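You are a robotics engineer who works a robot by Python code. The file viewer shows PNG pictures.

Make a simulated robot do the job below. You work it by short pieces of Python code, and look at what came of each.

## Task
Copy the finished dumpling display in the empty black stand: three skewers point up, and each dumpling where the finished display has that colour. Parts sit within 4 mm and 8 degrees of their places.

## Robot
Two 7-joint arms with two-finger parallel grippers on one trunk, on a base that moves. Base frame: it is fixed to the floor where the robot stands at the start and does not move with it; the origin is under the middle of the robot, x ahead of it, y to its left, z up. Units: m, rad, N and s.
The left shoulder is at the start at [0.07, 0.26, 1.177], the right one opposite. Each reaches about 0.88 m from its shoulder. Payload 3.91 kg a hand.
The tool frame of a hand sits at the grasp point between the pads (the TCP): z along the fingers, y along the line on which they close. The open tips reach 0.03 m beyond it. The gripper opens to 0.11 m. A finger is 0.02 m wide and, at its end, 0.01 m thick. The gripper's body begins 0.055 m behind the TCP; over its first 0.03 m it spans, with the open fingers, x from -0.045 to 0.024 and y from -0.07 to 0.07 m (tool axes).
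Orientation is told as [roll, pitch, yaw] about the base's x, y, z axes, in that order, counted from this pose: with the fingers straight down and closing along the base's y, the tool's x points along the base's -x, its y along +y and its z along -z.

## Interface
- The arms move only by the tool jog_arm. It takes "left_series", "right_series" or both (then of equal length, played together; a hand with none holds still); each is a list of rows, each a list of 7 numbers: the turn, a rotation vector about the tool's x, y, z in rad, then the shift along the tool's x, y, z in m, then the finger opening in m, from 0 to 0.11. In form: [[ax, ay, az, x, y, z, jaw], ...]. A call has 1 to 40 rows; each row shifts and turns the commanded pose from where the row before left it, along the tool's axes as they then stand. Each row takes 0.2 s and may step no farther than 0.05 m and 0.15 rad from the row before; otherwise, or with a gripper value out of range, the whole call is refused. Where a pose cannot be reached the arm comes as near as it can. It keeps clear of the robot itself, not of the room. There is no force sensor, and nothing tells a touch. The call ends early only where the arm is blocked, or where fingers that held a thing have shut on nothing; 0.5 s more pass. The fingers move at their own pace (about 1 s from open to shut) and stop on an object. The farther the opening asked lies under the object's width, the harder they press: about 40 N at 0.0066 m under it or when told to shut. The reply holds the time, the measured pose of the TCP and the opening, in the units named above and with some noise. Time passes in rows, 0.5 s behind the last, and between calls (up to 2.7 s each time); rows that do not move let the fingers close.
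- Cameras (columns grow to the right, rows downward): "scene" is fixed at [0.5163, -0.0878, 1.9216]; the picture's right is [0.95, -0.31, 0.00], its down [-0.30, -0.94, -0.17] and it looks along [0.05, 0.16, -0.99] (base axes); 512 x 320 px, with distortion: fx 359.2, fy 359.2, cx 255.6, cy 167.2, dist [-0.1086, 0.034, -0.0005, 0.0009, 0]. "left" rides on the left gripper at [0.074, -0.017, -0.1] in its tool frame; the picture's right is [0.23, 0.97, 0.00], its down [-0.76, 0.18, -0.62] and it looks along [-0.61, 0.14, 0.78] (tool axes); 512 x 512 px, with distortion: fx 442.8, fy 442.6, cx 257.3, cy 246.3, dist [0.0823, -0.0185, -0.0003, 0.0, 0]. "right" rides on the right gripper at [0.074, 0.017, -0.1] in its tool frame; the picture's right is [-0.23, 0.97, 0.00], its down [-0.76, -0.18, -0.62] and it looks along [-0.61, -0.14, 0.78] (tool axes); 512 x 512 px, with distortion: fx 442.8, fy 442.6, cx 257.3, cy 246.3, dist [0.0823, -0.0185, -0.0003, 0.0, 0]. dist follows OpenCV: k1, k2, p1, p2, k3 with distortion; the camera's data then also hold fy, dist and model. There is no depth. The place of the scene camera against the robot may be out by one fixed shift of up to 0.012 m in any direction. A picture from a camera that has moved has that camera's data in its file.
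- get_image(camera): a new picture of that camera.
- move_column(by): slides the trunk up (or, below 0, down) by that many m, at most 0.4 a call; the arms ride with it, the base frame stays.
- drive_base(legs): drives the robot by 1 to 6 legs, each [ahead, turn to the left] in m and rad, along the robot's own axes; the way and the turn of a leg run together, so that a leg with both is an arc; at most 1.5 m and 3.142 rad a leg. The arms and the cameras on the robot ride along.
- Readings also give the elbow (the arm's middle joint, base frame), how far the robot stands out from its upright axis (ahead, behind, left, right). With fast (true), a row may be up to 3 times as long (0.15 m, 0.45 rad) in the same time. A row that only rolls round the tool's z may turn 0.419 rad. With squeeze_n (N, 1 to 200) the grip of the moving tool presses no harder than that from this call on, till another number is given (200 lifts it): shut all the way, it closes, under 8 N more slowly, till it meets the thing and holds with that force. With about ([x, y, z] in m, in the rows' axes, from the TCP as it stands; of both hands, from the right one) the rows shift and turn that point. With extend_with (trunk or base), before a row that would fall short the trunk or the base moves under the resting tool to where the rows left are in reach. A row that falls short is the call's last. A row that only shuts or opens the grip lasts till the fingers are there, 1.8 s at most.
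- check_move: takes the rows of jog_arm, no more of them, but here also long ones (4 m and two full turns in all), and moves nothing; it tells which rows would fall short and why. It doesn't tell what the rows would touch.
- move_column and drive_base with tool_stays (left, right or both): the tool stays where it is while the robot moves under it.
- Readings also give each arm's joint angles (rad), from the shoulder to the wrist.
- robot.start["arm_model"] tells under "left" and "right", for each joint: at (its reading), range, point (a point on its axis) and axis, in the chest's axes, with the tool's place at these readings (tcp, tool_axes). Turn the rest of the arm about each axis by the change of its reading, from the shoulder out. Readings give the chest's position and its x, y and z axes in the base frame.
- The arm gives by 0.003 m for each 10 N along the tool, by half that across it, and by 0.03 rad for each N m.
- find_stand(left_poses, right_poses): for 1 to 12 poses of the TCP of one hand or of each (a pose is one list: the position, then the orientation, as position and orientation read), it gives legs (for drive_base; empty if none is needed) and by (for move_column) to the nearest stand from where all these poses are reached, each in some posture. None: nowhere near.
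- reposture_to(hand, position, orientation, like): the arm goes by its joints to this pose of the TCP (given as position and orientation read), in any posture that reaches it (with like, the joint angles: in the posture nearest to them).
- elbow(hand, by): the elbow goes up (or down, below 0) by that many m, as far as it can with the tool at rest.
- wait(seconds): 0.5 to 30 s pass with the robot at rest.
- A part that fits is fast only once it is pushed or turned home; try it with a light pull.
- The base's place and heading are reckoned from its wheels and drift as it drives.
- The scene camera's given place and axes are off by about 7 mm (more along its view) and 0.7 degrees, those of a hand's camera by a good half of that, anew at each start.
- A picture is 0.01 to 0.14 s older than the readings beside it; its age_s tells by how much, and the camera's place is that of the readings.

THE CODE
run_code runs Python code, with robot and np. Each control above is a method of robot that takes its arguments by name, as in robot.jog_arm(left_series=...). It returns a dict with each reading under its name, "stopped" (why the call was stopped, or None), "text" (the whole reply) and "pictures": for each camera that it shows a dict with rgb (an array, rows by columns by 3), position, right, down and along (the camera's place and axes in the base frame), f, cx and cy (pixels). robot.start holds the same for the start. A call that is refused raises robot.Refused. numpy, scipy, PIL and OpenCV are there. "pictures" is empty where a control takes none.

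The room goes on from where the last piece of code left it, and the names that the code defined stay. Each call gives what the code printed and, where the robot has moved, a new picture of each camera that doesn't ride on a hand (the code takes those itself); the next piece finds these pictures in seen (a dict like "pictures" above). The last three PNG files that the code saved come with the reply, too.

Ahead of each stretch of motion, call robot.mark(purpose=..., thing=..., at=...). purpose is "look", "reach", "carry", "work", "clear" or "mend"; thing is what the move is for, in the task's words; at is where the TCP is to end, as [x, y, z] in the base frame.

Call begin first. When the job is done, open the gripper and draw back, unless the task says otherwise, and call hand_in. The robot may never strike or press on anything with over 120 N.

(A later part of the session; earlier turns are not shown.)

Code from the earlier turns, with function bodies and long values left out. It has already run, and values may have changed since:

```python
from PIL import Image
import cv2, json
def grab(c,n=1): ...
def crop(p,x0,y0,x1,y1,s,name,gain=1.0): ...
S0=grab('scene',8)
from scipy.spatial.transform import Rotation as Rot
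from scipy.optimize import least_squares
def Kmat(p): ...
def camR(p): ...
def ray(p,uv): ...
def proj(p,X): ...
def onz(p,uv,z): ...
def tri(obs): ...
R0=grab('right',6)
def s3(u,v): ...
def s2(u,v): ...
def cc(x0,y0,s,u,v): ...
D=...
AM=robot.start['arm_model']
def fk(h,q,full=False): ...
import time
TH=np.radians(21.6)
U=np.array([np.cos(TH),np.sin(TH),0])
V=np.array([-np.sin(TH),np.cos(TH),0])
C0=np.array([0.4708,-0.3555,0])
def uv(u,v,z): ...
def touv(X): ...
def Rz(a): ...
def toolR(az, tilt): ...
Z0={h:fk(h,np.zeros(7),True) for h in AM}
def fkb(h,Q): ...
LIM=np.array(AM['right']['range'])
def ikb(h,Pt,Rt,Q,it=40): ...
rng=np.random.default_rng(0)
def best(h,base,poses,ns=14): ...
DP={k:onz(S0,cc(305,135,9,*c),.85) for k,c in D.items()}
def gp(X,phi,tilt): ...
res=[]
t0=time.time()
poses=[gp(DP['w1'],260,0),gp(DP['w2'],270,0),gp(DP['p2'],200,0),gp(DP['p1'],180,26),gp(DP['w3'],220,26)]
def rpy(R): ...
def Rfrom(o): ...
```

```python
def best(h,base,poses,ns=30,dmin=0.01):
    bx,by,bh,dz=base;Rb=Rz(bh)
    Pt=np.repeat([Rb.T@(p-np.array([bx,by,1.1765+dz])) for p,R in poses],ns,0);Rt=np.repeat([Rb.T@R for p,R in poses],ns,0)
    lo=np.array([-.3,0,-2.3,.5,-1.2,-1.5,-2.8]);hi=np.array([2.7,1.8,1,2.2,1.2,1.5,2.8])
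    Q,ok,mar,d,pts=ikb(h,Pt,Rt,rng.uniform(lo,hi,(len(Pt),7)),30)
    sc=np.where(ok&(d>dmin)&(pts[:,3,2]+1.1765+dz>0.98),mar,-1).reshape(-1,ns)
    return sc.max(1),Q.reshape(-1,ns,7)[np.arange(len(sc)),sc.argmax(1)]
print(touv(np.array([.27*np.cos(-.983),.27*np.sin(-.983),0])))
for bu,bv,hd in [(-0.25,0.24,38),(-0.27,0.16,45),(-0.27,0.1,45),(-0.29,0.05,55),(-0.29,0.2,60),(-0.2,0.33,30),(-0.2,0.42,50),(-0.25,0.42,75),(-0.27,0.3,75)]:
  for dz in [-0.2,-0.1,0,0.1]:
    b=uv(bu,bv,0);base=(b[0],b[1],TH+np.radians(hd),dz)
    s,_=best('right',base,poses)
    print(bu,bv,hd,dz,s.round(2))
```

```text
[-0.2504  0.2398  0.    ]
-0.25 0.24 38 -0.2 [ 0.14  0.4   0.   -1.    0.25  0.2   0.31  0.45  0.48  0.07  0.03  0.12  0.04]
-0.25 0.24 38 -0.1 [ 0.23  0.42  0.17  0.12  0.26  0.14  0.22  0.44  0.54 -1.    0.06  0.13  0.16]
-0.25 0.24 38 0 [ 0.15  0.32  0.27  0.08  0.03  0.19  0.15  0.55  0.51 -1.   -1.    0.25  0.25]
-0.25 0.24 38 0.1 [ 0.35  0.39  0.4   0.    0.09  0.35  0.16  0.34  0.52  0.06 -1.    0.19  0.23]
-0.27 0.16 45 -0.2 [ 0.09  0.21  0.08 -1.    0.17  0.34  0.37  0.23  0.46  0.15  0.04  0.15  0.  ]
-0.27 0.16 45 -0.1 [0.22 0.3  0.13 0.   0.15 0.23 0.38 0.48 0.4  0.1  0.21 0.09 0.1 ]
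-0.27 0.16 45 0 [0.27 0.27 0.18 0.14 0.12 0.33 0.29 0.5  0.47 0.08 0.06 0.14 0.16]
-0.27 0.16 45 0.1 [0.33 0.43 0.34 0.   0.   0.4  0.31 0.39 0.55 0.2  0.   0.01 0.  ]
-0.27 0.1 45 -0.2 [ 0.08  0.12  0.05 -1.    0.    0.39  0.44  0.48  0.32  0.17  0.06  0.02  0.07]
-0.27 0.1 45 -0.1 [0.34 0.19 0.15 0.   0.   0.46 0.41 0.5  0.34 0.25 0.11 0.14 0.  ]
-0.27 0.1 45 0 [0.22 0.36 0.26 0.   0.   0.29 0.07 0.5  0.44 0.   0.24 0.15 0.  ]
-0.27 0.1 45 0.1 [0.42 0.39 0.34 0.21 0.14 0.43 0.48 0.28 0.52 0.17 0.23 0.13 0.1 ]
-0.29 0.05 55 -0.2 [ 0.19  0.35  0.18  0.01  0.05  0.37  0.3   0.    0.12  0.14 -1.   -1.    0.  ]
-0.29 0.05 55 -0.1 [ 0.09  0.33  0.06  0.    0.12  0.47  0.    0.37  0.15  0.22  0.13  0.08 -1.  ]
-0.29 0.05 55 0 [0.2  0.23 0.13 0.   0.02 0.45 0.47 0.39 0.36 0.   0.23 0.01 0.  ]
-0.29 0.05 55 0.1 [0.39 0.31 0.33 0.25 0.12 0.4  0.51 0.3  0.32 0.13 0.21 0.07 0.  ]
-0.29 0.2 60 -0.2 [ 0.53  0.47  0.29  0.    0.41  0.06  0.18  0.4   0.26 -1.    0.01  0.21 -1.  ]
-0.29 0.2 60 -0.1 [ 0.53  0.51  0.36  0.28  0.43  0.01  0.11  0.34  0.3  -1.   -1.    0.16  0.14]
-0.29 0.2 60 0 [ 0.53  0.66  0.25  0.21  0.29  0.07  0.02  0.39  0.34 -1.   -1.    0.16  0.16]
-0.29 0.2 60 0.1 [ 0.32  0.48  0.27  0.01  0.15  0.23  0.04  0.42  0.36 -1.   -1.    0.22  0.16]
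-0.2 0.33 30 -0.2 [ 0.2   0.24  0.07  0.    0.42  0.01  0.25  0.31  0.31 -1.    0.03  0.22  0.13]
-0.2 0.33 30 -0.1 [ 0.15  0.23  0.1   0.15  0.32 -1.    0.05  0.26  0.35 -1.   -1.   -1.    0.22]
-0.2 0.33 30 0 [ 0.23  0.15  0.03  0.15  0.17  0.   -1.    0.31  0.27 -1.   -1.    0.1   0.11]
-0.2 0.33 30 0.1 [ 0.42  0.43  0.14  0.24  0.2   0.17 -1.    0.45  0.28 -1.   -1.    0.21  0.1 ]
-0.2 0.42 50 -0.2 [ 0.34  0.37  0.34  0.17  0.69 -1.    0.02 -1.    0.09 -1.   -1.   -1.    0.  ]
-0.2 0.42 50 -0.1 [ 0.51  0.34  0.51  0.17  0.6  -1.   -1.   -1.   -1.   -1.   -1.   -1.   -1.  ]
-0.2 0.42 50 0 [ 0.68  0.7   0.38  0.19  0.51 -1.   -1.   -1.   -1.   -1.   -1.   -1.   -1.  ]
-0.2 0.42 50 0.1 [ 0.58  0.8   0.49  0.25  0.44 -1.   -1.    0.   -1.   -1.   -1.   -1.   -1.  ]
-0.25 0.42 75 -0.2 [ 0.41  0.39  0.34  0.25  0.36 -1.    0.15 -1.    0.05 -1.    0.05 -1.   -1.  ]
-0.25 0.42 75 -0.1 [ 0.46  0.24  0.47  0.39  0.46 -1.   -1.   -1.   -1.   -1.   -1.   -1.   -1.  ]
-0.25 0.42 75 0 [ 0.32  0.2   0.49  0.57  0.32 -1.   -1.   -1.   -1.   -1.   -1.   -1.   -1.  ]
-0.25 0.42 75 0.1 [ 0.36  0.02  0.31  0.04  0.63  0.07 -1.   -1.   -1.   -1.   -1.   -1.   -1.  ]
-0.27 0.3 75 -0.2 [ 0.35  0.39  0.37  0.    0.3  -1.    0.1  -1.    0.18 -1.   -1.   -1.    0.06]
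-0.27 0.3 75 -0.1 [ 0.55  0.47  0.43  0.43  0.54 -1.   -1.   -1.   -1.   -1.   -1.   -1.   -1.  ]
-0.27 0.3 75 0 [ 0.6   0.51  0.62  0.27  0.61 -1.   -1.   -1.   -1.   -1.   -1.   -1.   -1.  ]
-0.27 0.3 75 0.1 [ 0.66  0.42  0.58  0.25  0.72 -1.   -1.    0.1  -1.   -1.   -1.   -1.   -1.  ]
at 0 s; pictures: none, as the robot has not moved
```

```python
poses=[gp(DP['w1'],260,0),gp(DP['w2'],270,0),gp(DP['p2'],200,0),gp(DP['p1'],215,24),gp(DP['w3'],215,24),gp(DP['g3'],215,24)]
for v in [.292,.422]:
    for z in [.89,1.01]: poses.append(gp(uv(.115,v,z),180,24))
for v in [.292,.422]:
    for z in [.92,1.01]: poses.append(gp(uv(.115,v,z),215,0))
res=[];t0=time.time()
for bu,bv in [(-0.245,0.22),(-0.27,0.16),(-0.285,0.1),(-0.29,0.04),(-0.28,-0.02),(-0.31,0.15),(-0.33,0.08)]:
  for hd in [25,35,45,55]:
   for dz in [0,0.08,0.16,0.22]:
    b=uv(bu,bv,0);base=(b[0],b[1],TH+np.radians(hd),dz)
    s,_=best('right',base,poses,50)
    if s.min()>=0: res.append((round(s.min(),2),bu,bv,hd,dz,s.round(2)))
res.sort(key=lambda r:-r[0])
for r in res[:25]: print(r)
print(time.time()-t0)
for dz in [0,0.08,0.16]:
 for phi in [90,130,160,180,220]:
  lp=[(uv(u,v,z),toolR(21.6+phi,0)) for u,v in [(.145,.577),(.245,.577),(.115,.292),(.115,.422)] for z in [.95,1.08]]
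  print(dz,phi,best('left',(0,0,0,dz),lp,50)[0].round(2))
```

```text
(np.float64(0.12), -0.285, 0.1, 55, 0.16, array([0.44, 0.44, 0.43, 0.14, 0.24, 0.33, 0.37, 0.4 , 0.34, 0.34, 0.21, 0.12, 0.14, 0.17]))
(np.float64(0.1), -0.27, 0.16, 55, 0.22, array([0.37, 0.51, 0.36, 0.29, 0.32, 0.43, 0.27, 0.31, 0.33, 0.49, 0.17, 0.1 , 0.13, 0.25]))
(np.float64(0.1), -0.285, 0.1, 55, 0, array([0.22, 0.21, 0.11, 0.15, 0.1 , 0.12, 0.35, 0.31, 0.25, 0.41, 0.13, 0.13, 0.2 , 0.22]))
(np.float64(0.09), -0.245, 0.22, 35, 0.16, array([0.43, 0.37, 0.43, 0.22, 0.24, 0.23, 0.32, 0.31, 0.29, 0.52, 0.21, 0.09, 0.16, 0.16]))
(np.float64(0.08), -0.27, 0.16, 45, 0.08, array([0.31, 0.39, 0.36, 0.13, 0.14, 0.12, 0.42, 0.28, 0.44, 0.37, 0.17, 0.08, 0.18, 0.25]))
(np.float64(0.08), -0.285, 0.1, 55, 0.08, array([0.34, 0.38, 0.38, 0.08, 0.2 , 0.21, 0.46, 0.32, 0.41, 0.42, 0.22, 0.14, 0.21, 0.25]))
(np.float64(0.06), -0.29, 0.04, 55, 0.08, array([0.34, 0.32, 0.33, 0.06, 0.1 , 0.23, 0.47, 0.34, 0.42, 0.5 , 0.25, 0.3 , 0.1 , 0.16]))
(np.float64(0.05), -0.245, 0.22, 45, 0.22, array([0.5 , 0.49, 0.42, 0.31, 0.31, 0.38, 0.19, 0.26, 0.34, 0.49, 0.18, 0.05, 0.14, 0.15]))
(np.float64(0.05), -0.27, 0.16, 45, 0.16, array([0.43, 0.41, 0.41, 0.23, 0.27, 0.29, 0.34, 0.36, 0.38, 0.45, 0.21, 0.05, 0.09, 0.2 ]))
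(np.float64(0.04), -0.245, 0.22, 35, 0.08, array([0.37, 0.4 , 0.35, 0.11, 0.05, 0.24, 0.37, 0.23, 0.45, 0.54, 0.11, 0.04, 0.25, 0.3 ]))
(np.float64(0.04), -0.31, 0.15, 55, 0.16, array([0.4 , 0.44, 0.19, 0.11, 0.21, 0.21, 0.28, 0.33, 0.35, 0.25, 0.12, 0.1 , 0.04, 0.16]))
(np.float64(0.01), -0.27, 0.16, 45, 0, array([0.28, 0.27, 0.22, 0.06, 0.03, 0.01, 0.32, 0.27, 0.45, 0.5 , 0.1 , 0.09, 0.04, 0.24]))
(np.float64(0.01), -0.285, 0.1, 45, 0.08, array([0.31, 0.38, 0.35, 0.01, 0.09, 0.15, 0.35, 0.49, 0.19, 0.29, 0.22, 0.26, 0.14, 0.19]))
(np.float64(0.01), -0.29, 0.04, 55, 0, array([0.24, 0.27, 0.16, 0.04, 0.01, 0.03, 0.51, 0.44, 0.48, 0.41, 0.3 , 0.3 , 0.03, 0.02]))
(np.float64(0.01), -0.31, 0.15, 55, 0.08, array([0.34, 0.34, 0.27, 0.01, 0.1 , 0.18, 0.39, 0.25, 0.35, 0.49, 0.12, 0.02, 0.14, 0.19]))
(np.float64(0.0), -0.245, 0.22, 25, 0, array([0.27, 0.23, 0.22, 0.03, 0.  , 0.12, 0.18, 0.4 , 0.41, 0.44, 0.2 , 0.19, 0.18, 0.02]))
(np.float64(0.0), -0.245, 0.22, 25, 0.08, array([0.31, 0.32, 0.35, 0.08, 0.  , 0.18, 0.38, 0.41, 0.35, 0.43, 0.18, 0.19, 0.05, 0.14]))
(np.float64(0.0), -0.245, 0.22, 35, 0, array([0.26, 0.32, 0.31, 0.11, 0.  , 0.01, 0.26, 0.21, 0.55, 0.54, 0.04, 0.04, 0.29, 0.3 ]))
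(np.float64(0.0), -0.27, 0.16, 35, 0, array([0.29, 0.24, 0.18, 0.  , 0.  , 0.06, 0.49, 0.44, 0.38, 0.53, 0.25, 0.26, 0.14, 0.21]))
(np.float64(0.0), -0.27, 0.16, 35, 0.08, array([0.33, 0.31, 0.35, 0.01, 0.  , 0.09, 0.41, 0.34, 0.39, 0.49, 0.18, 0.08, 0.15, 0.21]))
(np.float64(0.0), -0.27, 0.16, 55, 0.16, array([0.55, 0.53, 0.43, 0.14, 0.23, 0.36, 0.36, 0.2 , 0.42, 0.46, 0.17, 0.  , 0.23, 0.31]))
(np.float64(0.0), -0.285, 0.1, 45, 0, array([0.29, 0.38, 0.19, 0.  , 0.  , 0.12, 0.51, 0.48, 0.45, 0.51, 0.27, 0.27, 0.17, 0.08]))
(np.float64(0.0), -0.29, 0.04, 45, 0.08, array([0.33, 0.32, 0.08, 0.  , 0.03, 0.17, 0.39, 0.52, 0.24, 0.41, 0.14, 0.14, 0.03, 0.  ]))
(np.float64(0.0), -0.29, 0.04, 55, 0.16, array([0.43, 0.4 , 0.19, 0.09, 0.27, 0.15, 0.38, 0.49, 0.26, 0.4 , 0.17, 0.14, 0.  , 0.09]))
(np.float64(0.0), -0.31, 0.15, 45, 0, array([0.25, 0.26, 0.21, 0.  , 0.  , 0.07, 0.45, 0.25, 0.41, 0.47, 0.2 , 0.2 , 0.16, 0.06]))
14.270556211471558
0 90 [0.15 0.19 0.19 0.29 0.27 0.26 0.28 0.46]
0 130 [0.15 0.19 0.08 0.2  0.22 0.18 0.07 0.11]
0 160 [ 0.02 -1.    0.12  0.14  0.16  0.22  0.2   0.17]
0 180 [0.13 0.19 0.04 0.02 0.28 0.28 0.1  0.46]
0 220 [0.15 0.19 0.34 0.21 0.16 0.14 0.42 0.38]
0.08 90 [0.22 0.15 0.33 0.24 0.26 0.28 0.43 0.42]
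0.08 130 [0.2  0.14 0.15 0.26 0.25 0.18 0.13 0.03]
0.08 160 [-1.    0.02  0.16  0.11  0.14  0.14  0.17  0.2 ]
0.08 180 [0.22 0.15 0.   0.02 0.21 0.28 0.34 0.42]
0.08 220 [0.22 0.14 0.37 0.27 0.24 0.14 0.41 0.42]
0.16 90 [0.35 0.17 0.34 0.37 0.25 0.27 0.3  0.44]
0.16 130 [0.34 0.17 0.41 0.28 0.25 0.21 0.22 0.09]
0.16 160 [-1.    0.    0.22  0.11  0.11  0.18  0.13  0.12]
0.16 180 [ 0.19  0.17 -1.    0.03  0.24  0.23  0.11  0.32]
0.16 220 [0.31 0.   0.33 0.24 0.25 0.26 0.4  0.22]
at 0 s; pictures: none, as the robot has not moved
```

```python
ps=[robot.get_image(camera='left')['pictures']['left'] for i in range(4)]
for p in ps: print(p['position'],p['right'],p['along'],np.abs(p['rgb'].astype(float)-ps[0]['rgb']).mean())
def grab(c,n=6):
    ps=[robot.get_image(camera=c)['pictures'][c] for i in range(n)]
    p=dict(ps[-1])
    for k in ['rgb','position','right','down','along']: p[k]=np.mean([np.array(q[k],dtype=float) for q in ps],0)
    p['cam']=c;return p
L0=grab('left',12);R0=grab('right',12);S0['cam']='scene'
for h,p in [('left',L0),('right',R0)]:
    Rt=np.array(AM[h]['tool_axes']).T;T=np.array(AM[h]['tcp'])+robot.start['chest position']
    print(h,Rt.T@(p['position']-T),'\n',(Rt.T@camR(p)).T)
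crop(L0,30,95,130,305,6,'a.png',1.3);crop(L0,390,180,512,380,6,'b.png',1.8)
```

```text
[0.4902 0.2607 1.2312] [-0.2262  0.974  -0.0007] [ 0.6072  0.1405 -0.7821] 0.0
[0.4902 0.2607 1.2312] [-0.2262  0.974  -0.0007] [ 0.6072  0.1405 -0.7821] 6.558032989501953
[0.4902 0.2607 1.2312] [-0.2262  0.974  -0.0007] [ 0.6072  0.1405 -0.7821] 3.5785649617513022
[0.4902 0.2607 1.2312] [-0.2262  0.974  -0.0007] [ 0.6072  0.1405 -0.7821] 3.4367891947428384
left [ 0.0737 -0.0163 -0.1   ] 
 [[ 0.2262  0.9741  0.0006]
 [-0.7618  0.1773 -0.6231]
 [-0.607   0.1405  0.7822]]
right [ 0.0745  0.017  -0.1007] 
 [[-0.2288  0.9735 -0.0002]
 [-0.7611 -0.179  -0.6235]
 [-0.607  -0.1425  0.7818]]
at 0 s; pictures: a.png, b.png
```

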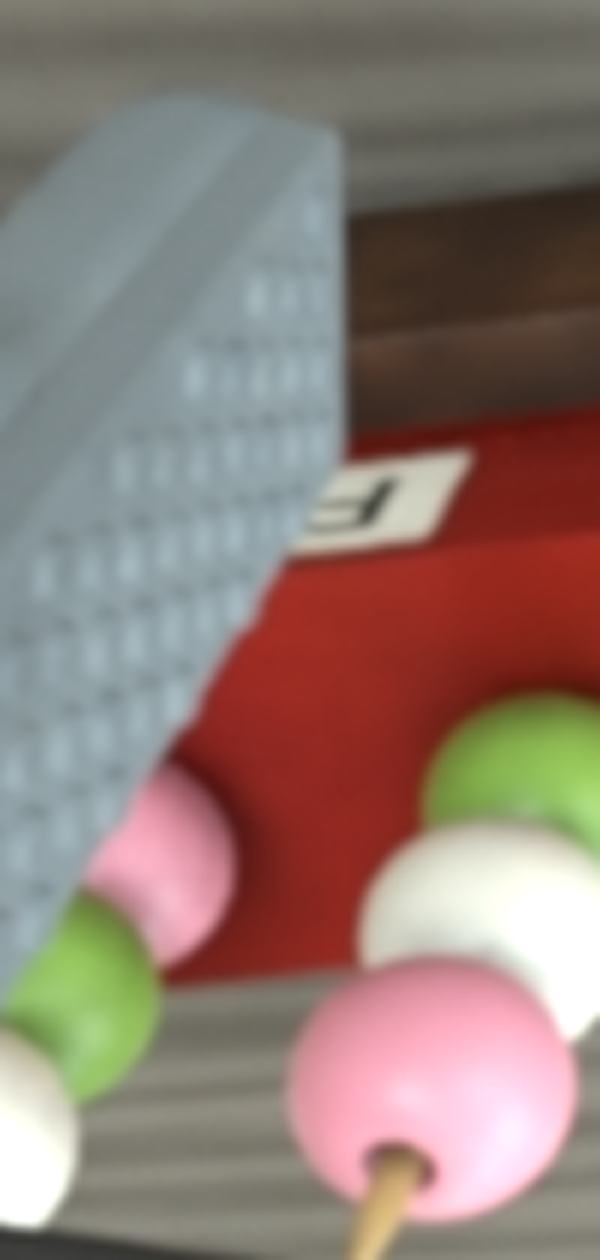

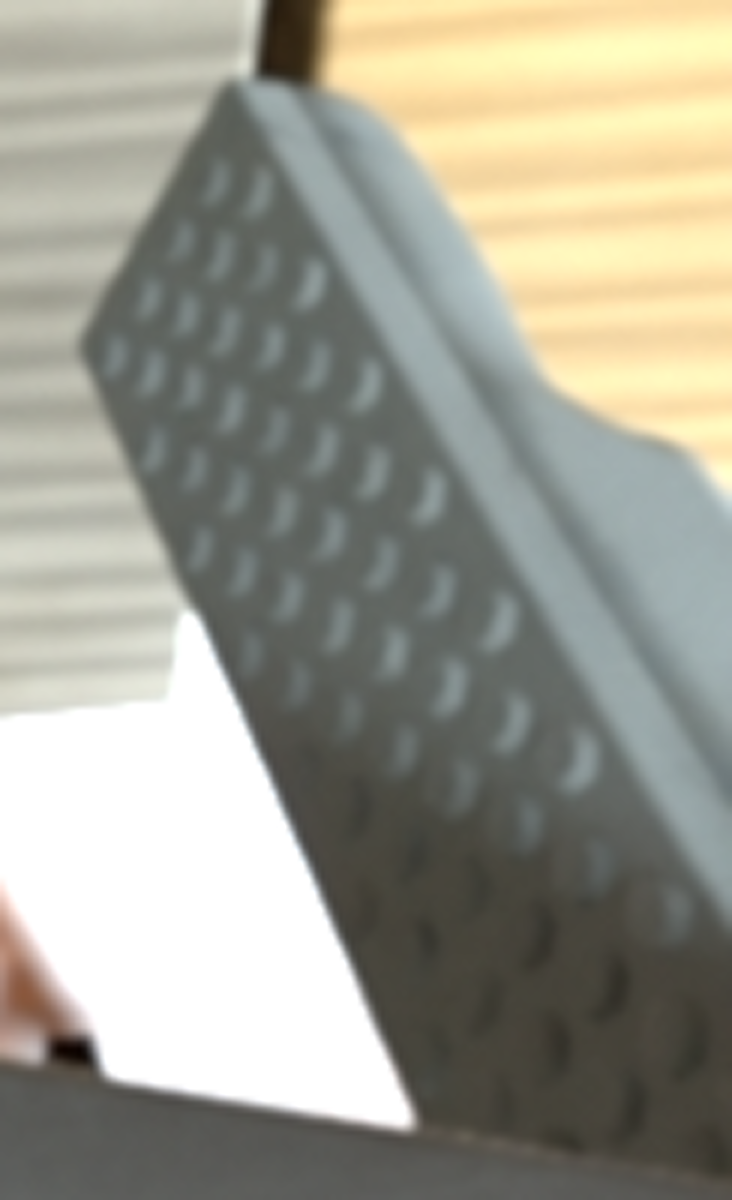

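```python
def mount(h):
    s=1 if h=='left' else -1;a=np.radians(13.1)*s;t=np.radians(38.56)
    r=np.array([np.sin(a),np.cos(a),0]);f=np.array([-np.cos(a),np.sin(a),0]);al=f*np.sin(t)+np.array([0,0,np.cos(t)])
    return np.array([0.074,-0.017*s,-0.1]),np.array([r,np.cross(al,r),al]).T
CAL={'left':np.zeros(6),'right':np.zeros(6)}
def toolcam(h,c=None):
    c=CAL[h] if c is None else c
    t,R=mount(h);R=Rot.from_rotvec(c[3:]).as_matrix()@R
    p={k:L0[k] for k in ['f','fy','cx','cy','dist']};p.update(position=t+c[:3],right=R[:,0],down=R[:,1],along=R[:,2]);return p
def toolpose(p):
    t,R=mount(p['cam']);Rt=camR(p)@R.T;return p['position']-Rt@t,Rt
def cal(p,c=None,pose=None):
    T,Rt=toolpose(p) if pose is None else pose
    q=dict(p);tc=toolcam(p['cam'],c)
    q['position']=T+Rt@tc['position']
    for k in ['right','down','along']: q[k]=Rt@tc[k]
    return q
def onplane(p,uv_,ax,val):
    o,d=ray(p,uv_);return o+d*(val-o[ax])/d[ax]
tc=toolcam('left')
for c in [(340,133),(347,452),(0,1015),(0,530)]: print(onplane(tc,cc(30,95,6,*c),1,-.055),onplane(tc,cc(30,95,6,*c),2,.03))
for c in [(232,80),(78,345),(418,1128),(730,930)]: print(onplane(tc,cc(390,180,6,*c),1,.055),onplane(tc,cc(390,180,6,*c),2,.03))
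crop(R0,0,180,130,380,6,'a.png',1.3);crop(R0,405,105,512,310,6,'b.png',1.5)
```

```text
[ 0.0095 -0.055   0.0308] [ 0.0099 -0.0548  0.03  ]
[-0.0091 -0.055   0.0311] [-0.0085 -0.0547  0.03  ]
[-0.0092 -0.055  -0.016 ] [-0.0548 -0.0758  0.03  ]
[ 0.0116 -0.055  -0.0117] [-0.0179 -0.0729  0.03  ]
[0.011  0.055  0.0254] [0.0087 0.0576 0.03  ]
[-0.008   0.055   0.0259] [-0.0107  0.0573  0.03  ]
[-0.008   0.055  -0.0291] [-0.0763  0.115   0.03  ]
[ 0.0111  0.055  -0.0339] [-0.0497  0.1246  0.03  ]
at 0 s; pictures: a.png, b.png
```

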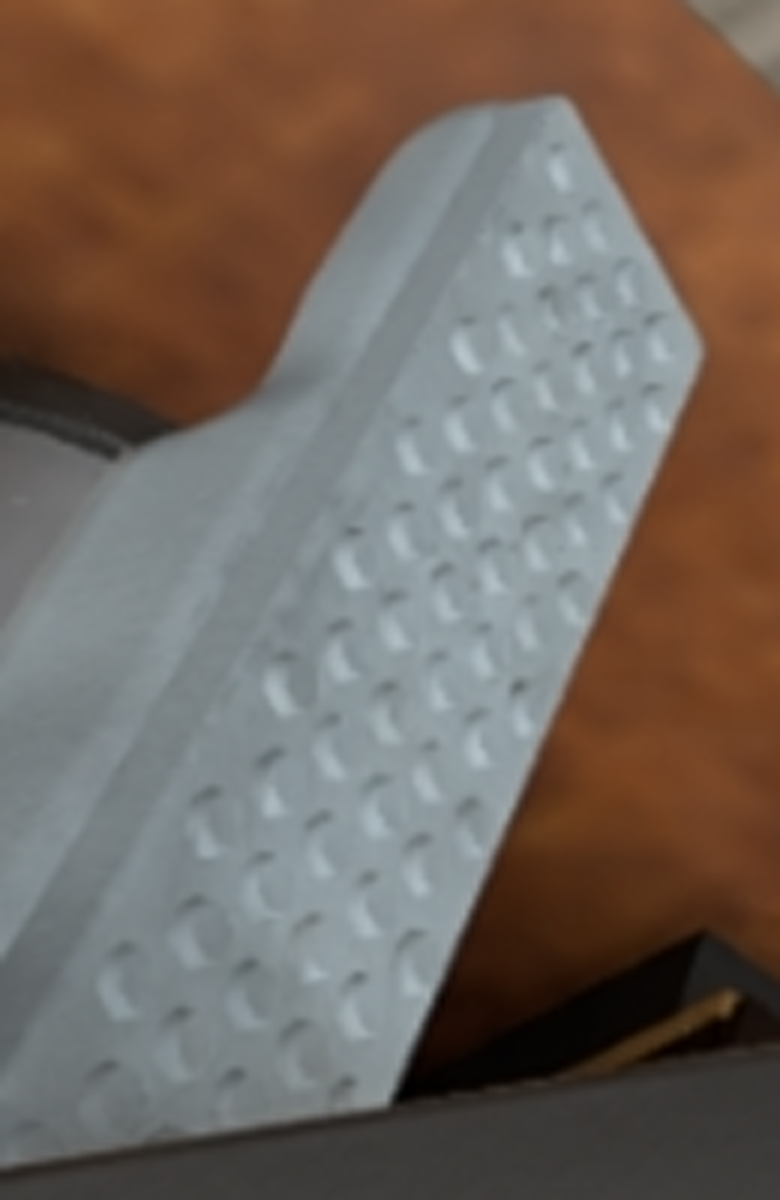

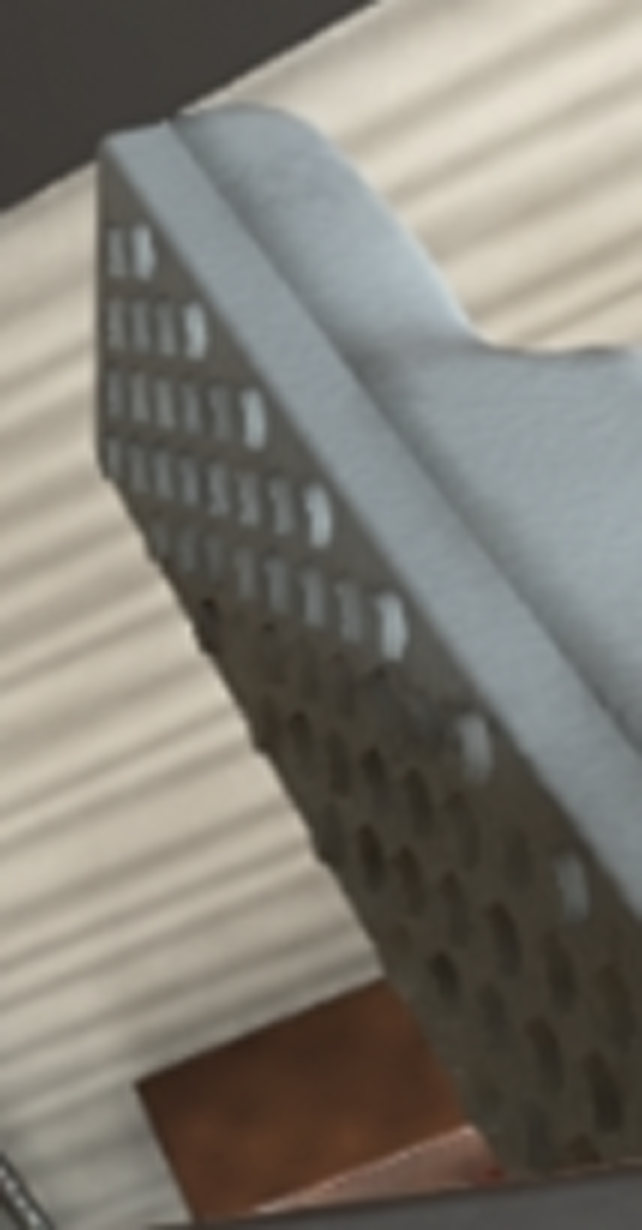

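```python
FO={'left':[((1,-1,.11),cc(30,95,6,340,133)),((-1,-1,.11),cc(30,95,6,347,452)),((1,1,.11),cc(390,180,6,232,80)),((-1,1,.11),cc(390,180,6,78,345))],
    'right':[((1,-1,.11),cc(0,180,6,567,95)),((-1,-1,.11),cc(0,180,6,706,350)),((1,1,.11),cc(405,105,6,100,143)),((-1,1,.11),cc(405,105,6,97,462))]}
FE={'left':[((-1,-1,.11),cc(30,95,6,0,1015)),((-1,1,.11),cc(390,180,6,418,1128)),((1,1,.11),cc(390,180,6,730,930))],
    'right':[((-1,-1,.11),cc(0,180,6,390,1105)),((1,1,.11),cc(405,105,6,641,905))]}
def fres(h,c,w=0.0095,e=0.0004):
    tc=toolcam(h,c);r=[]
    for (sx,sy,o),u in FO[h]: r+=list((proj(tc,[sx*w,sy*(o/2+e),.03])[0]-u)/0.8)
    for (sx,sy,o),u in FE[h]:
        P_=proj(tc,[[sx*w,sy*(o/2+e),z] for z in np.linspace(-.04,0,9)]);i=np.argsort(np.linalg.norm(P_-u,axis=1))[:2];i.sort()
        d=P_[i[1]]-P_[i[0]];d/=np.linalg.norm(d);x=u-P_[i[0]];r.append((d[0]*x[1]-d[1]*x[0])/1.2)
    return r
PRI=np.array([.003]*3+[.005]*3)
s=least_squares(lambda x:np.r_[fres('left',x[:6],x[12],x[13]),fres('right',x[6:12],x[12],x[13]),x[:6]/PRI,x[6:12]/PRI,(x[12]-.0097)/.0005,(x[13]-.0003)/.0004],np.r_[np.zeros(12),.0095,.0004])
print(s.x,s.fun.round(1));CAL['left']=s.x[:6];CAL['right']=s.x[6:12]
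ST=dict(robot.start);JAW={'left':.11,'right':.11}
def cur(h): return np.array(ST[h+'_position']),Rfrom(ST[h+'_orientation'])
CMD={h:cur(h) for h in JAW}
def plan(h,wps,R=None,jaw=None,v=0.04,w=0.13,blend=0.03,start=None,rspan=(0,1),jspan=(0,.6),nmin=2):
    p0,R0_=CMD[h] if start is None else start
    R=R0_ if R is None else R;j0=JAW[h];jaw=j0 if jaw is None else jaw
    W=[p0]+[np.array(x,float) for x in wps];pts=[W[0]]
    for i in range(1,len(W)-1):
        a,b=W[i-1]-W[i],W[i+1]-W[i];la,lb=np.linalg.norm(a),np.linalg.norm(b)
        A=W[i]+a/la*min(blend,la/2);B=W[i]+b/lb*min(blend,lb/2)
        pts+=[(1-t)**2*A+2*t*(1-t)*W[i]+t*t*B for t in np.linspace(0,1,12)]
    pts=np.array(pts+[W[-1]]);sl=np.r_[0,np.cumsum(np.linalg.norm(np.diff(pts,axis=0),axis=1)+1e-9)]
    rv=Rot.from_matrix(R0_.T@R).as_rotvec()
    for n in range(nmin,41):
        sp=np.minimum(1,np.minimum(np.arange(n)+.7,n-np.arange(n)-.3)/2.5);f=np.cumsum(sp)/sp.sum()
        fr=np.clip((f-rspan[0])/(rspan[1]-rspan[0]),0,1)
        if np.diff(np.r_[0,f]).max()*sl[-1]<=v and np.diff(np.r_[0,fr]).max()*np.linalg.norm(rv)<=w: break
    rows=[];p,Rc=p0,R0_
    for fi,fri in zip(f,fr):
        pn=np.array([np.interp(fi*sl[-1],sl,pts[:,k]) for k in range(3)]);Rn=R0_@Rot.from_rotvec(rv*fri).as_matrix()
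        j=jaw if fi>=jspan[0] else j0
        rows.append([float(x) for x in np.r_[Rot.from_matrix(Rc.T@Rn).as_rotvec(),Rc.T@(pn-p),j]]);p,Rc=pn,Rn
    return rows,(p,Rc),jaw
def report(h):
    p,R=cur(h);print(h,'t',ST['time'],'pos',p,'err',p-CMD[h][0],'rot err',Rot.from_matrix(R@CMD[h][1].T).as_rotvec(),'grip',ST[h+'_grip_width'],'\n  q',ST[h+'_joint angles'],'stopped',ST['stopped'],'chest',ST['chest position'])
def go(h,wps,sq=None,**k):
    rows,end,jaw=plan(h,wps,**k);kw={h+'_series':rows}
    if sq: kw['squeeze_n']=sq
    r=robot.jog_arm(**kw);ST.update(r);CMD[h]=end;JAW[h]=jaw;report(h)
    if r['stopped']: print(r['text']);CMD[h]=cur(h)
    return r
def chk(h,wps,**k):
    rows,end,jaw=plan(h,wps,**k);t=robot.check_move(**{h+'_series':rows})['text'];print(len(rows),t);return t
def grip(h,jaw,sq=None):
    kw={h+'_series':[[0,0,0,0,0,0,float(jaw)]]}
    if sq: kw['squeeze_n']=sq
    r=robot.jog_arm(**kw);ST.update(r);JAW[h]=jaw;report(h);return r
def show(p,name='a.png',g=1.0): crop(p,0,0,512,400,2,name,g)
RL=toolR(21.6+100,0)
t=chk('left',[[.486,.27,1.05],[.486,.27,.95],[.486,.2701,1.02],[.47,-.04,1.02],[.47,-.04,.95]],R=RL,rspan=(0,.25),v=.049,w=.149)
```

```text
[-0.0012 -0.0011  0.0018  0.0041  0.0007 -0.0088  0.0036  0.0013 -0.0025 -0.0003  0.0028 -0.0054  0.0095  0.0002] [ 0.6 -0.8 -0.5  2.1 -0.  -0.7  0.5 -0.8  0.2 -0.1  0.6  0.   0.4 -0.2  0.3  0.4  0.1  0.3 -1.1  0.1  0.5 -0.4 -0.4  0.6  0.8  0.1 -1.8  1.2  0.4
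 -0.8 -0.1  0.6 -1.1 -0.4 -0.2]
30 every row is in reach
at 0 s; pictures: scene
```

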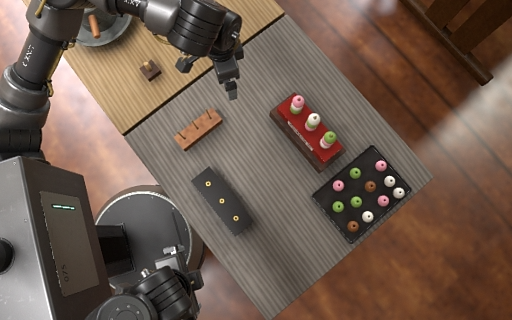

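```python
robot.mark(purpose='reach',thing='first skewer',at=[.486,.27,.95])
r=go('left',[[.486,.27,1.06]],R=RL,jaw=.036)
print(r['text'],r['pictures'].keys())
L1=grab('left');show(L1);print(toolpose(L1))
```

```text
left t 2.4 pos [0.4858 0.2701 1.0601] err [-0.0002  0.0001  0.0001] rot err [ 0.0002 -0.0022  0.0043] grip 0.0355 
  q [2.299, 0.588, -2.18, 1.976, -1.187, 0.473, 1.852] stopped None chest [0.0005, -0.0, 1.1764]
time: 2.4
left_position: [0.4858, 0.2701, 1.0601]
left_orientation: [0.002, -0.001, -1.015]
left_grip_width: 0.0355
left_joint angles: [2.299, 0.588, -2.18, 1.976, -1.187, 0.473, 1.852]
left_elbow: [0.3254, 0.4512, 1.3803]
right_position: [0.3588, -0.1435, 1.1758]
right_orientation: [0.002, -0.001, 0.0]
right_grip_width: 0.1097
right_joint angles: [2.384, 0.442, -1.587, 2.211, -1.351, 0.782, -2.857]
right_elbow: [0.3145, -0.3955, 1.433]
left joints allow a turn about the tool's z of: [4.887, -1.047]
trunk travel left (down, up): [-0.687, 0.253]
robot x, y, heading: [0.0016, 0.0011, 0.001]
stands out: [0.546, 0.284, 0.528, 0.453]
chest position: [0.0005, -0.0, 1.1764]
chest axes: [[1.0, 0.0, -0.0001], [0.0, 1.0, -0.0002], [0.0001, 0.0002, 1.0]] dict_keys([])
(array([0.4849, 0.2705, 1.0606]), array([[-0.5266,  0.8501,  0.0047],
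       [ 0.8501,  0.5266, -0.0006],
       [-0.0029,  0.0037, -1.    ]]))
at 2 s; pictures: scene, a.png
```

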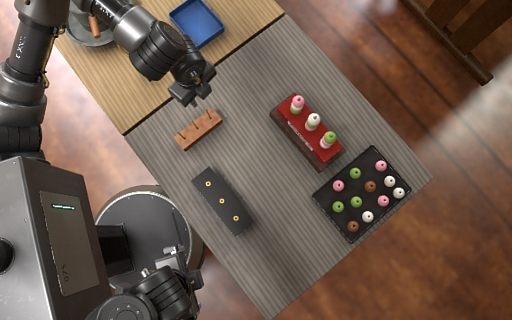

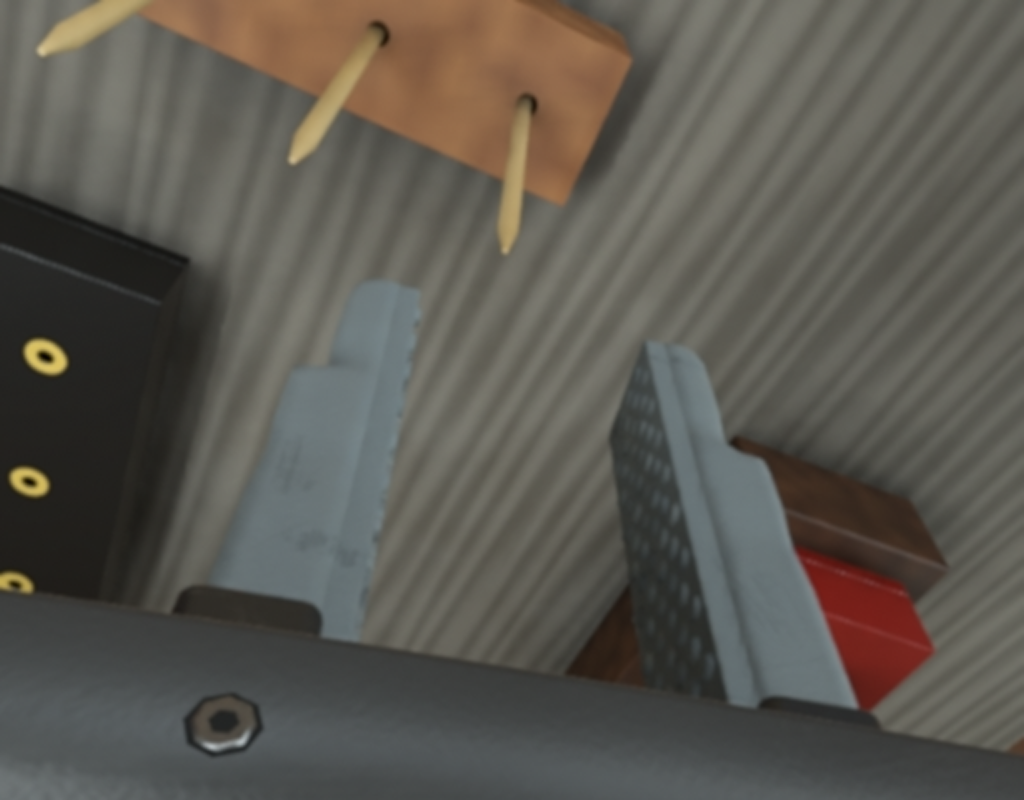

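```python
crop(L1,130,0,330,180,6,'a.png',1.3)
crop(L1,280,160,480,340,6,'b.png',1.4)
crop(L1,0,0,110,305,4,'c.png',1.6)
def ring(p,uv_,rad=16):
    x0,y0=int(round(uv_[0]))-rad,int(round(uv_[1]))-rad;x0=max(x0,0);y0=max(y0,0)
    a=p['rgb'][y0:y0+2*rad+1,x0:x0+2*rad+1];g=(a[...,0]+a[...,1])/2
    g=cv2.resize(g,None,fx=8,fy=8,interpolation=cv2.INTER_CUBIC);th=(np.percentile(g,97)+np.percentile(g,20))/2
    cs,hi=cv2.findContours((g>th).astype(np.uint8),cv2.RETR_CCOMP,cv2.CHAIN_APPROX_NONE)
    out=[]
    for c in sorted(cs,key=lambda c:-cv2.contourArea(c))[:2]:
        c=c[:,0];c=c[(c.min(1)>0)&(c[:,0]<g.shape[1]-1)&(c[:,1]<g.shape[0]-1)]
        if len(c)<10: continue
        (x,y),(A,B),an=cv2.fitEllipse(c);out.append(np.r_[cc(x0,y0,8,x,y),A/8,B/8])
    return np.array(out)
for p,u,rd in [(L1,s2(45,356),16),(L1,s2(29,481),14),(R0,s2(768,235),13),(R0,s2(902,154),13),(S0,s3(625,551),5),(S0,s3(666,603),5),(S0,s3(708,655),5)]: print(ring(p,u,rd).round(2).tolist())
```

```text
[[22.26, 177.96, 15.31, 22.43], [22.25, 177.99, 5.28, 8.51]]
[[14.23, 240.44, 12.81, 19.96], [14.29, 240.55, 4.33, 7.11]]
[[383.59, 117.13, 13.19, 16.2], [383.63, 117.2, 5.33, 6.61]]
[[450.84, 76.56, 13.89, 18.68], [450.81, 76.64, 5.61, 7.92]]
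[[207.71, 183.33, 4.7, 5.02], [207.67, 183.27, 1.77, 1.86]]
[[221.43, 200.48, 4.66, 4.75], [221.43, 200.42, 1.54, 1.59]]
[[235.43, 217.8, 4.86, 5.1], [235.44, 217.84, 1.72, 1.96]]
at 2 s; pictures: a.png, b.png, c.png
```

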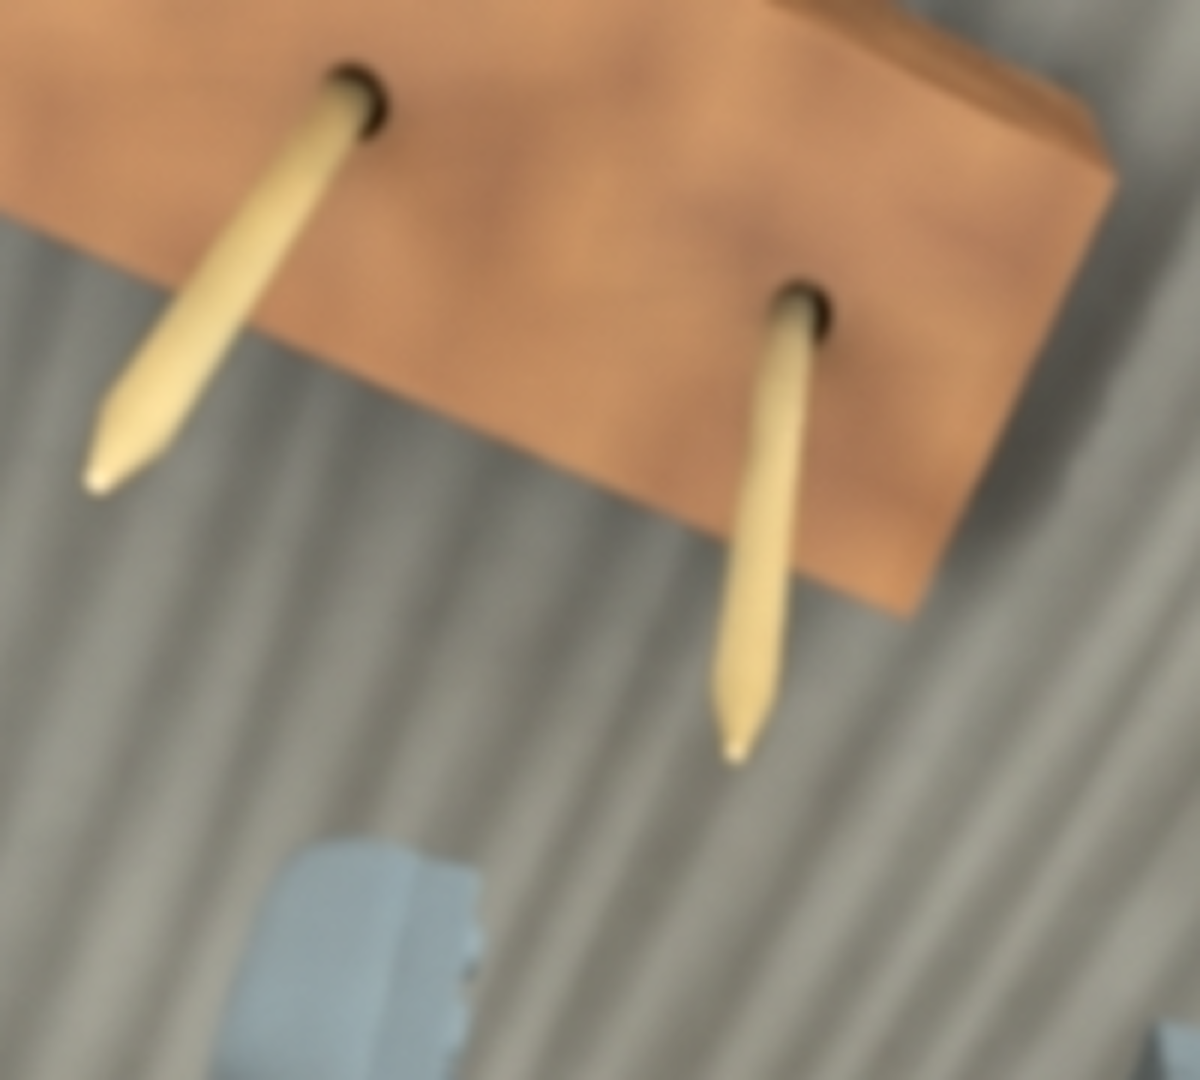

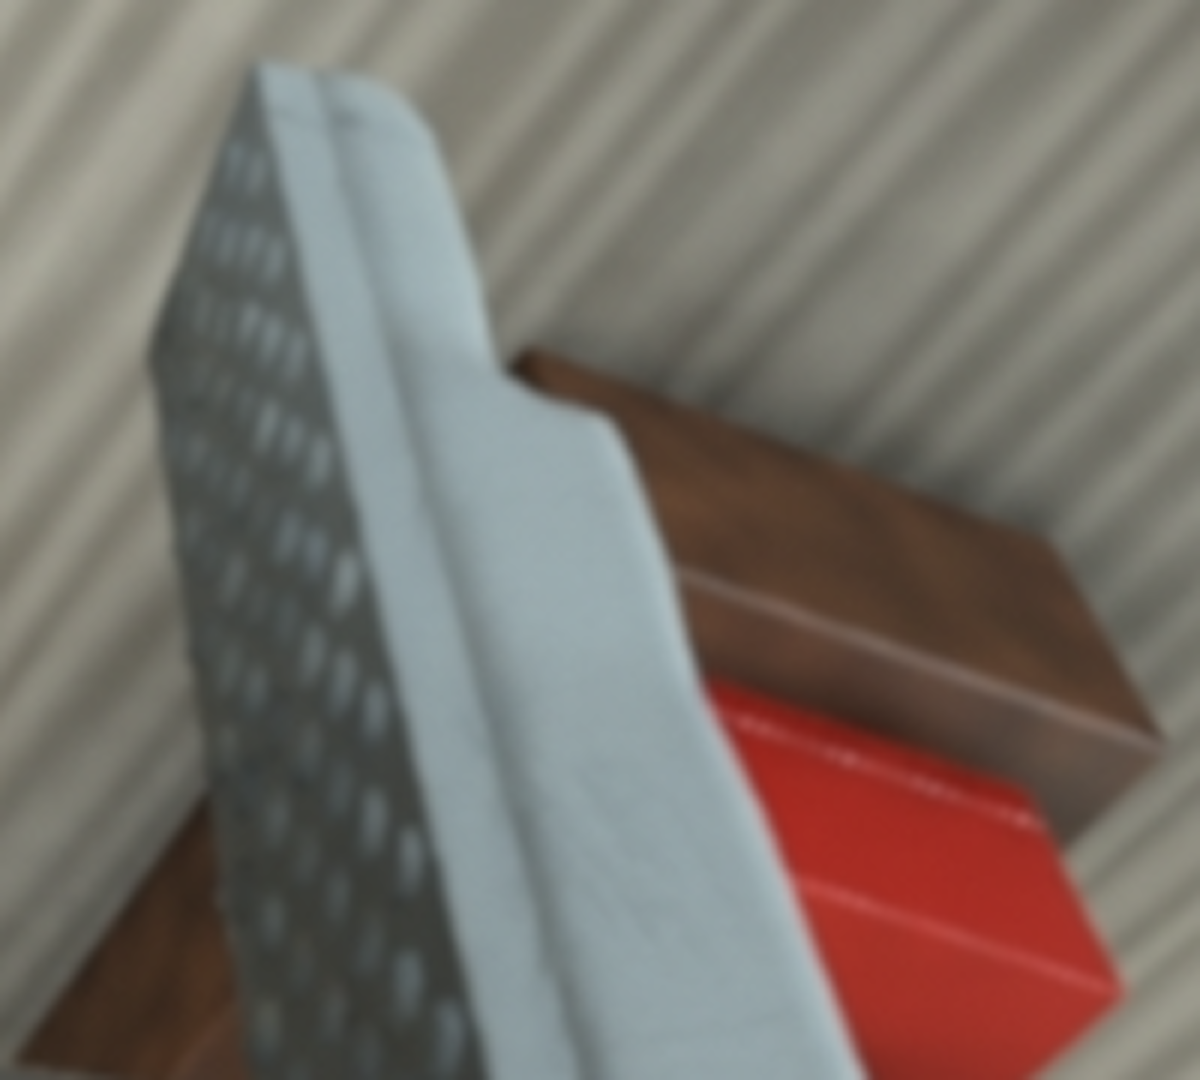

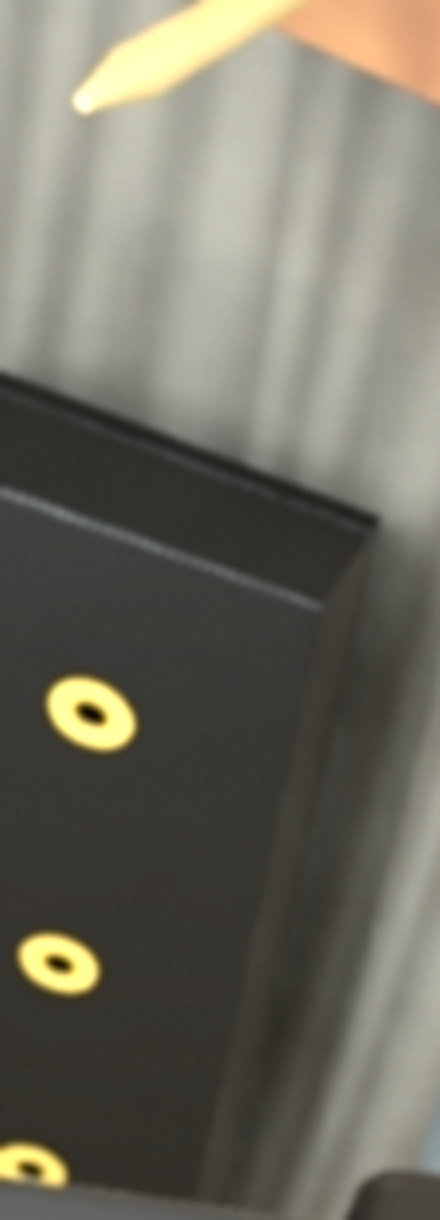

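```python
FO['left']+=[((1,-1,.0355),cc(130,0,6,477,870)),((1,1,.0355),cc(280,160,6,256,62)),((-1,1,.0355),cc(280,160,6,146,350))]
VW={'S0':S0,'L0':L0,'R0':R0,'L1':L1};OB=[]
def ob(v,n,u,s=0.7): OB.append((v,n,np.array(u,float),s))
for n,u in zip(['h1','h2','h3'],[(207.7,183.3),(221.43,200.46),(235.43,217.8)]): ob('S0',n,u,.15)
ob('L1','h1',(22.25,177.99),.2);ob('L1','h2',(14.28,240.53),.2);ob('L1','h3',cc(0,0,4,30,1170),.5)
ob('R0','h3',(383.63,117.2),.2);ob('R0','h2',(450.81,76.64),.2)
ob('L1','kb1',cc(130,0,6,799,316));ob('L1','kb2',cc(130,0,6,353,102));ob('S0','kb1',cc(160,95,12,608,280),.3);ob('S0','kb2',cc(160,95,12,453,402),.3)
ob('L1','kt1',cc(130,0,6,735,753),.5);ob('L1','kt2',cc(130,0,6,96,483),.5);ob('L1','kt3',cc(0,0,4,80,103),.5)
for n,c in [('kt3',(208,432)),('kt2',(380,302)),('kt1',(548,163))]: ob('S0',n,cc(160,95,12,*c),1.0)
ob('L1','rc1',cc(130,0,6,1120,178));ob('L1','rc2',cc(130,0,6,912,621));ob('S0','rc1',cc(160,95,12,625,145),.4);ob('S0','rc2',cc(160,95,12,747,290),.4)
ob('L1','sc1',cc(0,0,4,322,607));
ob('L1','pb1',cc(280,160,6,527,345));ob('L0','pb1',cc(40,100,5,727,90));ob('S0','pb1',cc(260,80,10,92,350),.6)
ob('L1','pt2',cc(280,160,6,1166,748));ob('L0','pt2',cc(40,100,5,815,651))
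ob('L1','pb2',cc(280,160,6,1050,535),1);ob('L0','pb2',cc(40,100,5,840,525),1.5)
ob('L1','rt2',cc(280,160,6,1128,994));ob('L0','rt2',cc(40,100,5,703,727))
ob('S0','tc1',s3(862,44),.6);ob('L0','tc1',s2(840,595),1)
ob('S0','tc2',s3(810,962),1);ob('R0','tc2',s2(191,321),1)
ob('S0','g3',cc(305,135,9,299,644),.2);ob('R0','g3',s2(699,629),1)
ob('S0','mp',cc(260,80,10,385,210),.3);ob('L0','mp',cc(40,100,5,310,883),.7)
ob('S0','sc3',cc(185,160,12,603,918),.5);ob('R0','sc3',s2(663,223),1)
ob('S0','sc4',cc(185,160,12,822,738),.6);ob('R0','sc4',s2(725,329),1)
PT={};SC=np.zeros(6);DV={}
def scal(p,c=None):
    c=SC if c is None else c;q=dict(p);R=Rot.from_rotvec(c[3:]).as_matrix();q['position']=p['position']+c[:3]
    for k in ['right','down','along']: q[k]=R@p[k]
    return q
def fproj(p,X):
    c=(np.atleast_2d(X)-p['position'])@np.array([p['right'],p['down'],p['along']]).T;x=c[:,0]/c[:,2];y=c[:,1]/c[:,2];k1,k2,p1,p2,_=p['dist'];r2=x*x+y*y;k=1+k1*r2+k2*r2*r2
    return np.c_[p['f']*(x*k+2*p1*x*y+p2*(r2+2*x*x))+p['cx'],p['fy']*(y*k+p1*(r2+2*y*y)+2*p2*x*y)+p['cy']]
proj=fproj
def extra(X):
    r=[(X['h1'][2]-X['h2'][2])/.0002,(X['h3'][2]-X['h2'][2])/.0002]+list((X['h1']+X['h3']-2*X['h2'])/.0002)
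    r+=[(X[a][2]-X['kb1'][2])/.0005 for a in ['kb2','rc1','rc2']]+[(X[a][2]-X['kt1'][2])/.0003 for a in ['kt2','kt3']]
    r+=[(X[a][2]-X['pb1'][2])/.001 for a in ['pb2','tc1','tc2']]+[(X[a][2]-X['h2'][2])/.001 for a in ['sc1','sc3','sc4']]
    r+=list((X['kt1']-X['kb1'])[:2]/.003)+list((X['kt2']-X['kb2'])[:2]/.003)
    return r
def view(v,c=None,d=None):
    p=VW[v]
    if p['cam']=='scene': return scal(p,c)
    d=DV.get(v,np.zeros(6)) if d is None else d
    if 'tp' not in p: p['tp']=toolpose(p)
    T,R=p['tp'];return cal(p,c,(T+d[:3],Rot.from_rotvec(d[3:]).as_matrix()@R))
def BA(pr=None):
    global SC
    names=sorted({o[1] for o in OB});hv=[v for v in VW if VW[v]['cam']!='scene']
    for n in names:
        if n not in PT:
            o=[(view(a),u) for a,m,u,s in OB if m==n];PT[n]=tri(o)[0] if len(o)>1 else onz(*o[0],.87)
    x0=np.r_[CAL['left'],CAL['right'],SC,np.concatenate([DV.get(v,np.zeros(6)) for v in hv]),np.concatenate([PT[n] for n in names])];k=18+6*len(hv)
    G={v:[o for o in OB if o[0]==v] for v in VW};G={v:(np.array([names.index(o[1]) for o in g]),np.array([o[2] for o in g]),np.array([o[3] for o in g])) for v,g in G.items() if g}
    def f(x):
        X=x[k:].reshape(-1,3);r=[];C={'left':x[:6],'right':x[6:12],'scene':x[12:18]}
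        for v,(i,u,s) in G.items():
            d=x[18+6*hv.index(v):][:6] if v in hv else None
            r.append(((proj(view(v,C[VW[v]['cam']],d),X[i])-u)/s[:,None]).ravel())
        r+=[fres('left',x[:6],.0095,.0002),fres('right',x[6:12],.0095,.0002),x[:6]/PRI,x[6:12]/PRI,x[12:18]/np.array([.008,.008,.012,.009,.009,.009]),(x[18:k].reshape(-1,6)/np.array([.0004]*3+[.0013]*3)).ravel(),extra(dict(zip(names,X)))]
        return np.concatenate(r)
    s=least_squares(f,x0,x_scale=.001,loss='soft_l1',f_scale=2);x=s.x
    sd=np.sqrt(np.diag(np.linalg.pinv(s.jac.T@s.jac)))
    CAL['left'],CAL['right'],SC=x[:6],x[6:12],x[12:18]
    for i,v in enumerate(hv): DV[v]=x[18+6*i:][:6]
    for i,n in enumerate(names):
        PT[n]=x[k+3*i:][:3]
        if pr is None or n in pr: print(n,PT[n],sd[k+3*i:][:3])
    print('cost',round(s.cost,1),'cal',x[:6],x[6:12],x[12:18]);j=0
    for v,(i,u,sg) in G.items():
        for a in i:
            if np.abs(s.fun[j:j+2]).max()>2.5: print(' outlier',v,names[a],s.fun[j:j+2])
            j+=2
BA()
```

```text
g3 [ 0.7771 -0.1039  0.8355] [0.002  0.0016 0.0037]
h1 [0.4288 0.0757 0.8594] [0.0008 0.0008 0.0012]
h2 [0.4529 0.0154 0.8594] [0.0008 0.0009 0.0012]
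h3 [ 0.4771 -0.045   0.8594] [0.0009 0.001  0.0013]
kb1 [0.4921 0.2672 0.853 ] [0.0008 0.0007 0.002 ]
kb2 [0.4456 0.2486 0.853 ] [0.0007 0.0007 0.002 ]
kt1 [0.4894 0.2617 0.9622] [0.0008 0.0008 0.0023]
kt2 [0.4431 0.2431 0.9622] [0.0005 0.001  0.0023]
kt3 [0.3967 0.2245 0.9622] [0.0006 0.0012 0.0023]
mp [0.7353 0.1984 0.983 ] [0.0016 0.0009 0.0018]
pb1 [0.6709 0.2298 0.8176] [0.0015 0.001  0.0028]
pb2 [0.7615 0.2667 0.8175] [0.0026 0.0012 0.003 ]
pt2 [0.7627 0.2659 0.8655] [0.0034 0.001  0.0038]
rc1 [0.5062 0.3003 0.853 ] [0.0008 0.0006 0.002 ]
rc2 [0.525  0.2537 0.853 ] [0.0009 0.0007 0.002 ]
rt2 [0.7523 0.248  0.9089] [0.003 0.001 0.003]
sc1 [0.4467 0.1259 0.8594] [0.0008 0.0011 0.0016]
sc3 [ 0.4594 -0.0938  0.8594] [0.0013 0.0013 0.0016]
sc4 [ 0.5231 -0.0689  0.8595] [0.0015 0.0014 0.0016]
tc1 [0.8388 0.5547 0.8176] [0.0026 0.0025 0.0029]
tc2 [ 0.4756 -0.36    0.8174] [0.0019 0.0025 0.003 ]
cost 25.4 cal [-0.0017 -0.0009  0.0016  0.0051  0.0053 -0.0079] [ 0.0035  0.0014 -0.0025  0.0003  0.0031 -0.0055] [ 0.0032 -0.0003 -0.0162 -0.003  -0.0037  0.0048]
at 2 s; pictures: none, as the robot has not moved
```

```python
RL=toolR(150,0)
r=go('left',[[.490,.263,1.005]],R=RL,jaw=.026)
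L2=grab('left');VW['L2']=L2
def ann(v,x0,y0,x1,y1,s,name,g=1.2,pts=None,mark=True):
    p=view(v);a=np.clip(p['rgb']*g,0,255).astype(np.uint8)[y0:y1,x0:x1];im=np.ascontiguousarray(cv2.resize(a,None,fx=s,fy=s,interpolation=cv2.INTER_CUBIC))
    for n,X in (PT if pts is None else pts).items():
        if (X-p['position'])@p['along']<0.6*np.linalg.norm(X-p['position']): continue
        u=proj(p,X)[0];x,y=(u[0]-x0+.5)*s-.5,(u[1]-y0+.5)*s-.5
        if 0<=x<im.shape[1] and 0<=y<im.shape[0]:
            print(n,(round(x),round(y)),end='; ')
            if mark: cv2.circle(im,(int(round(x)),int(round(y))),2,(0,0,255),-1)
    print();Image.fromarray(im).save(name)
ann('L2',0,0,512,400,2,'a.png');ann('L2',150,40,350,280,5,'b.png')
```

```text
left t 3.9 pos [0.4892 0.2634 1.0051] err [-0.0008  0.0004  0.0001] rot err [0.0024 0.0021 0.0046] grip 0.0255 
  q [2.164, 0.583, -2.171, 1.988, -1.154, 0.347, 2.377] stopped None chest [0.0004, -0.0002, 1.177]
kb1 (535, 145); kt1 (512, 333); kt2 (304, 93); pb1 (560, 554); pb2 (680, 671); pt2 (695, 758); rc1 (664, 161); rc2 (520, 268); 
kb1 (587, 163); kt1 (530, 633); kt2 (10, 33); pb1 (650, 1185); rc1 (910, 203); rc2 (552, 472);
at 4 s; pictures: scene, a.png, b.png
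```

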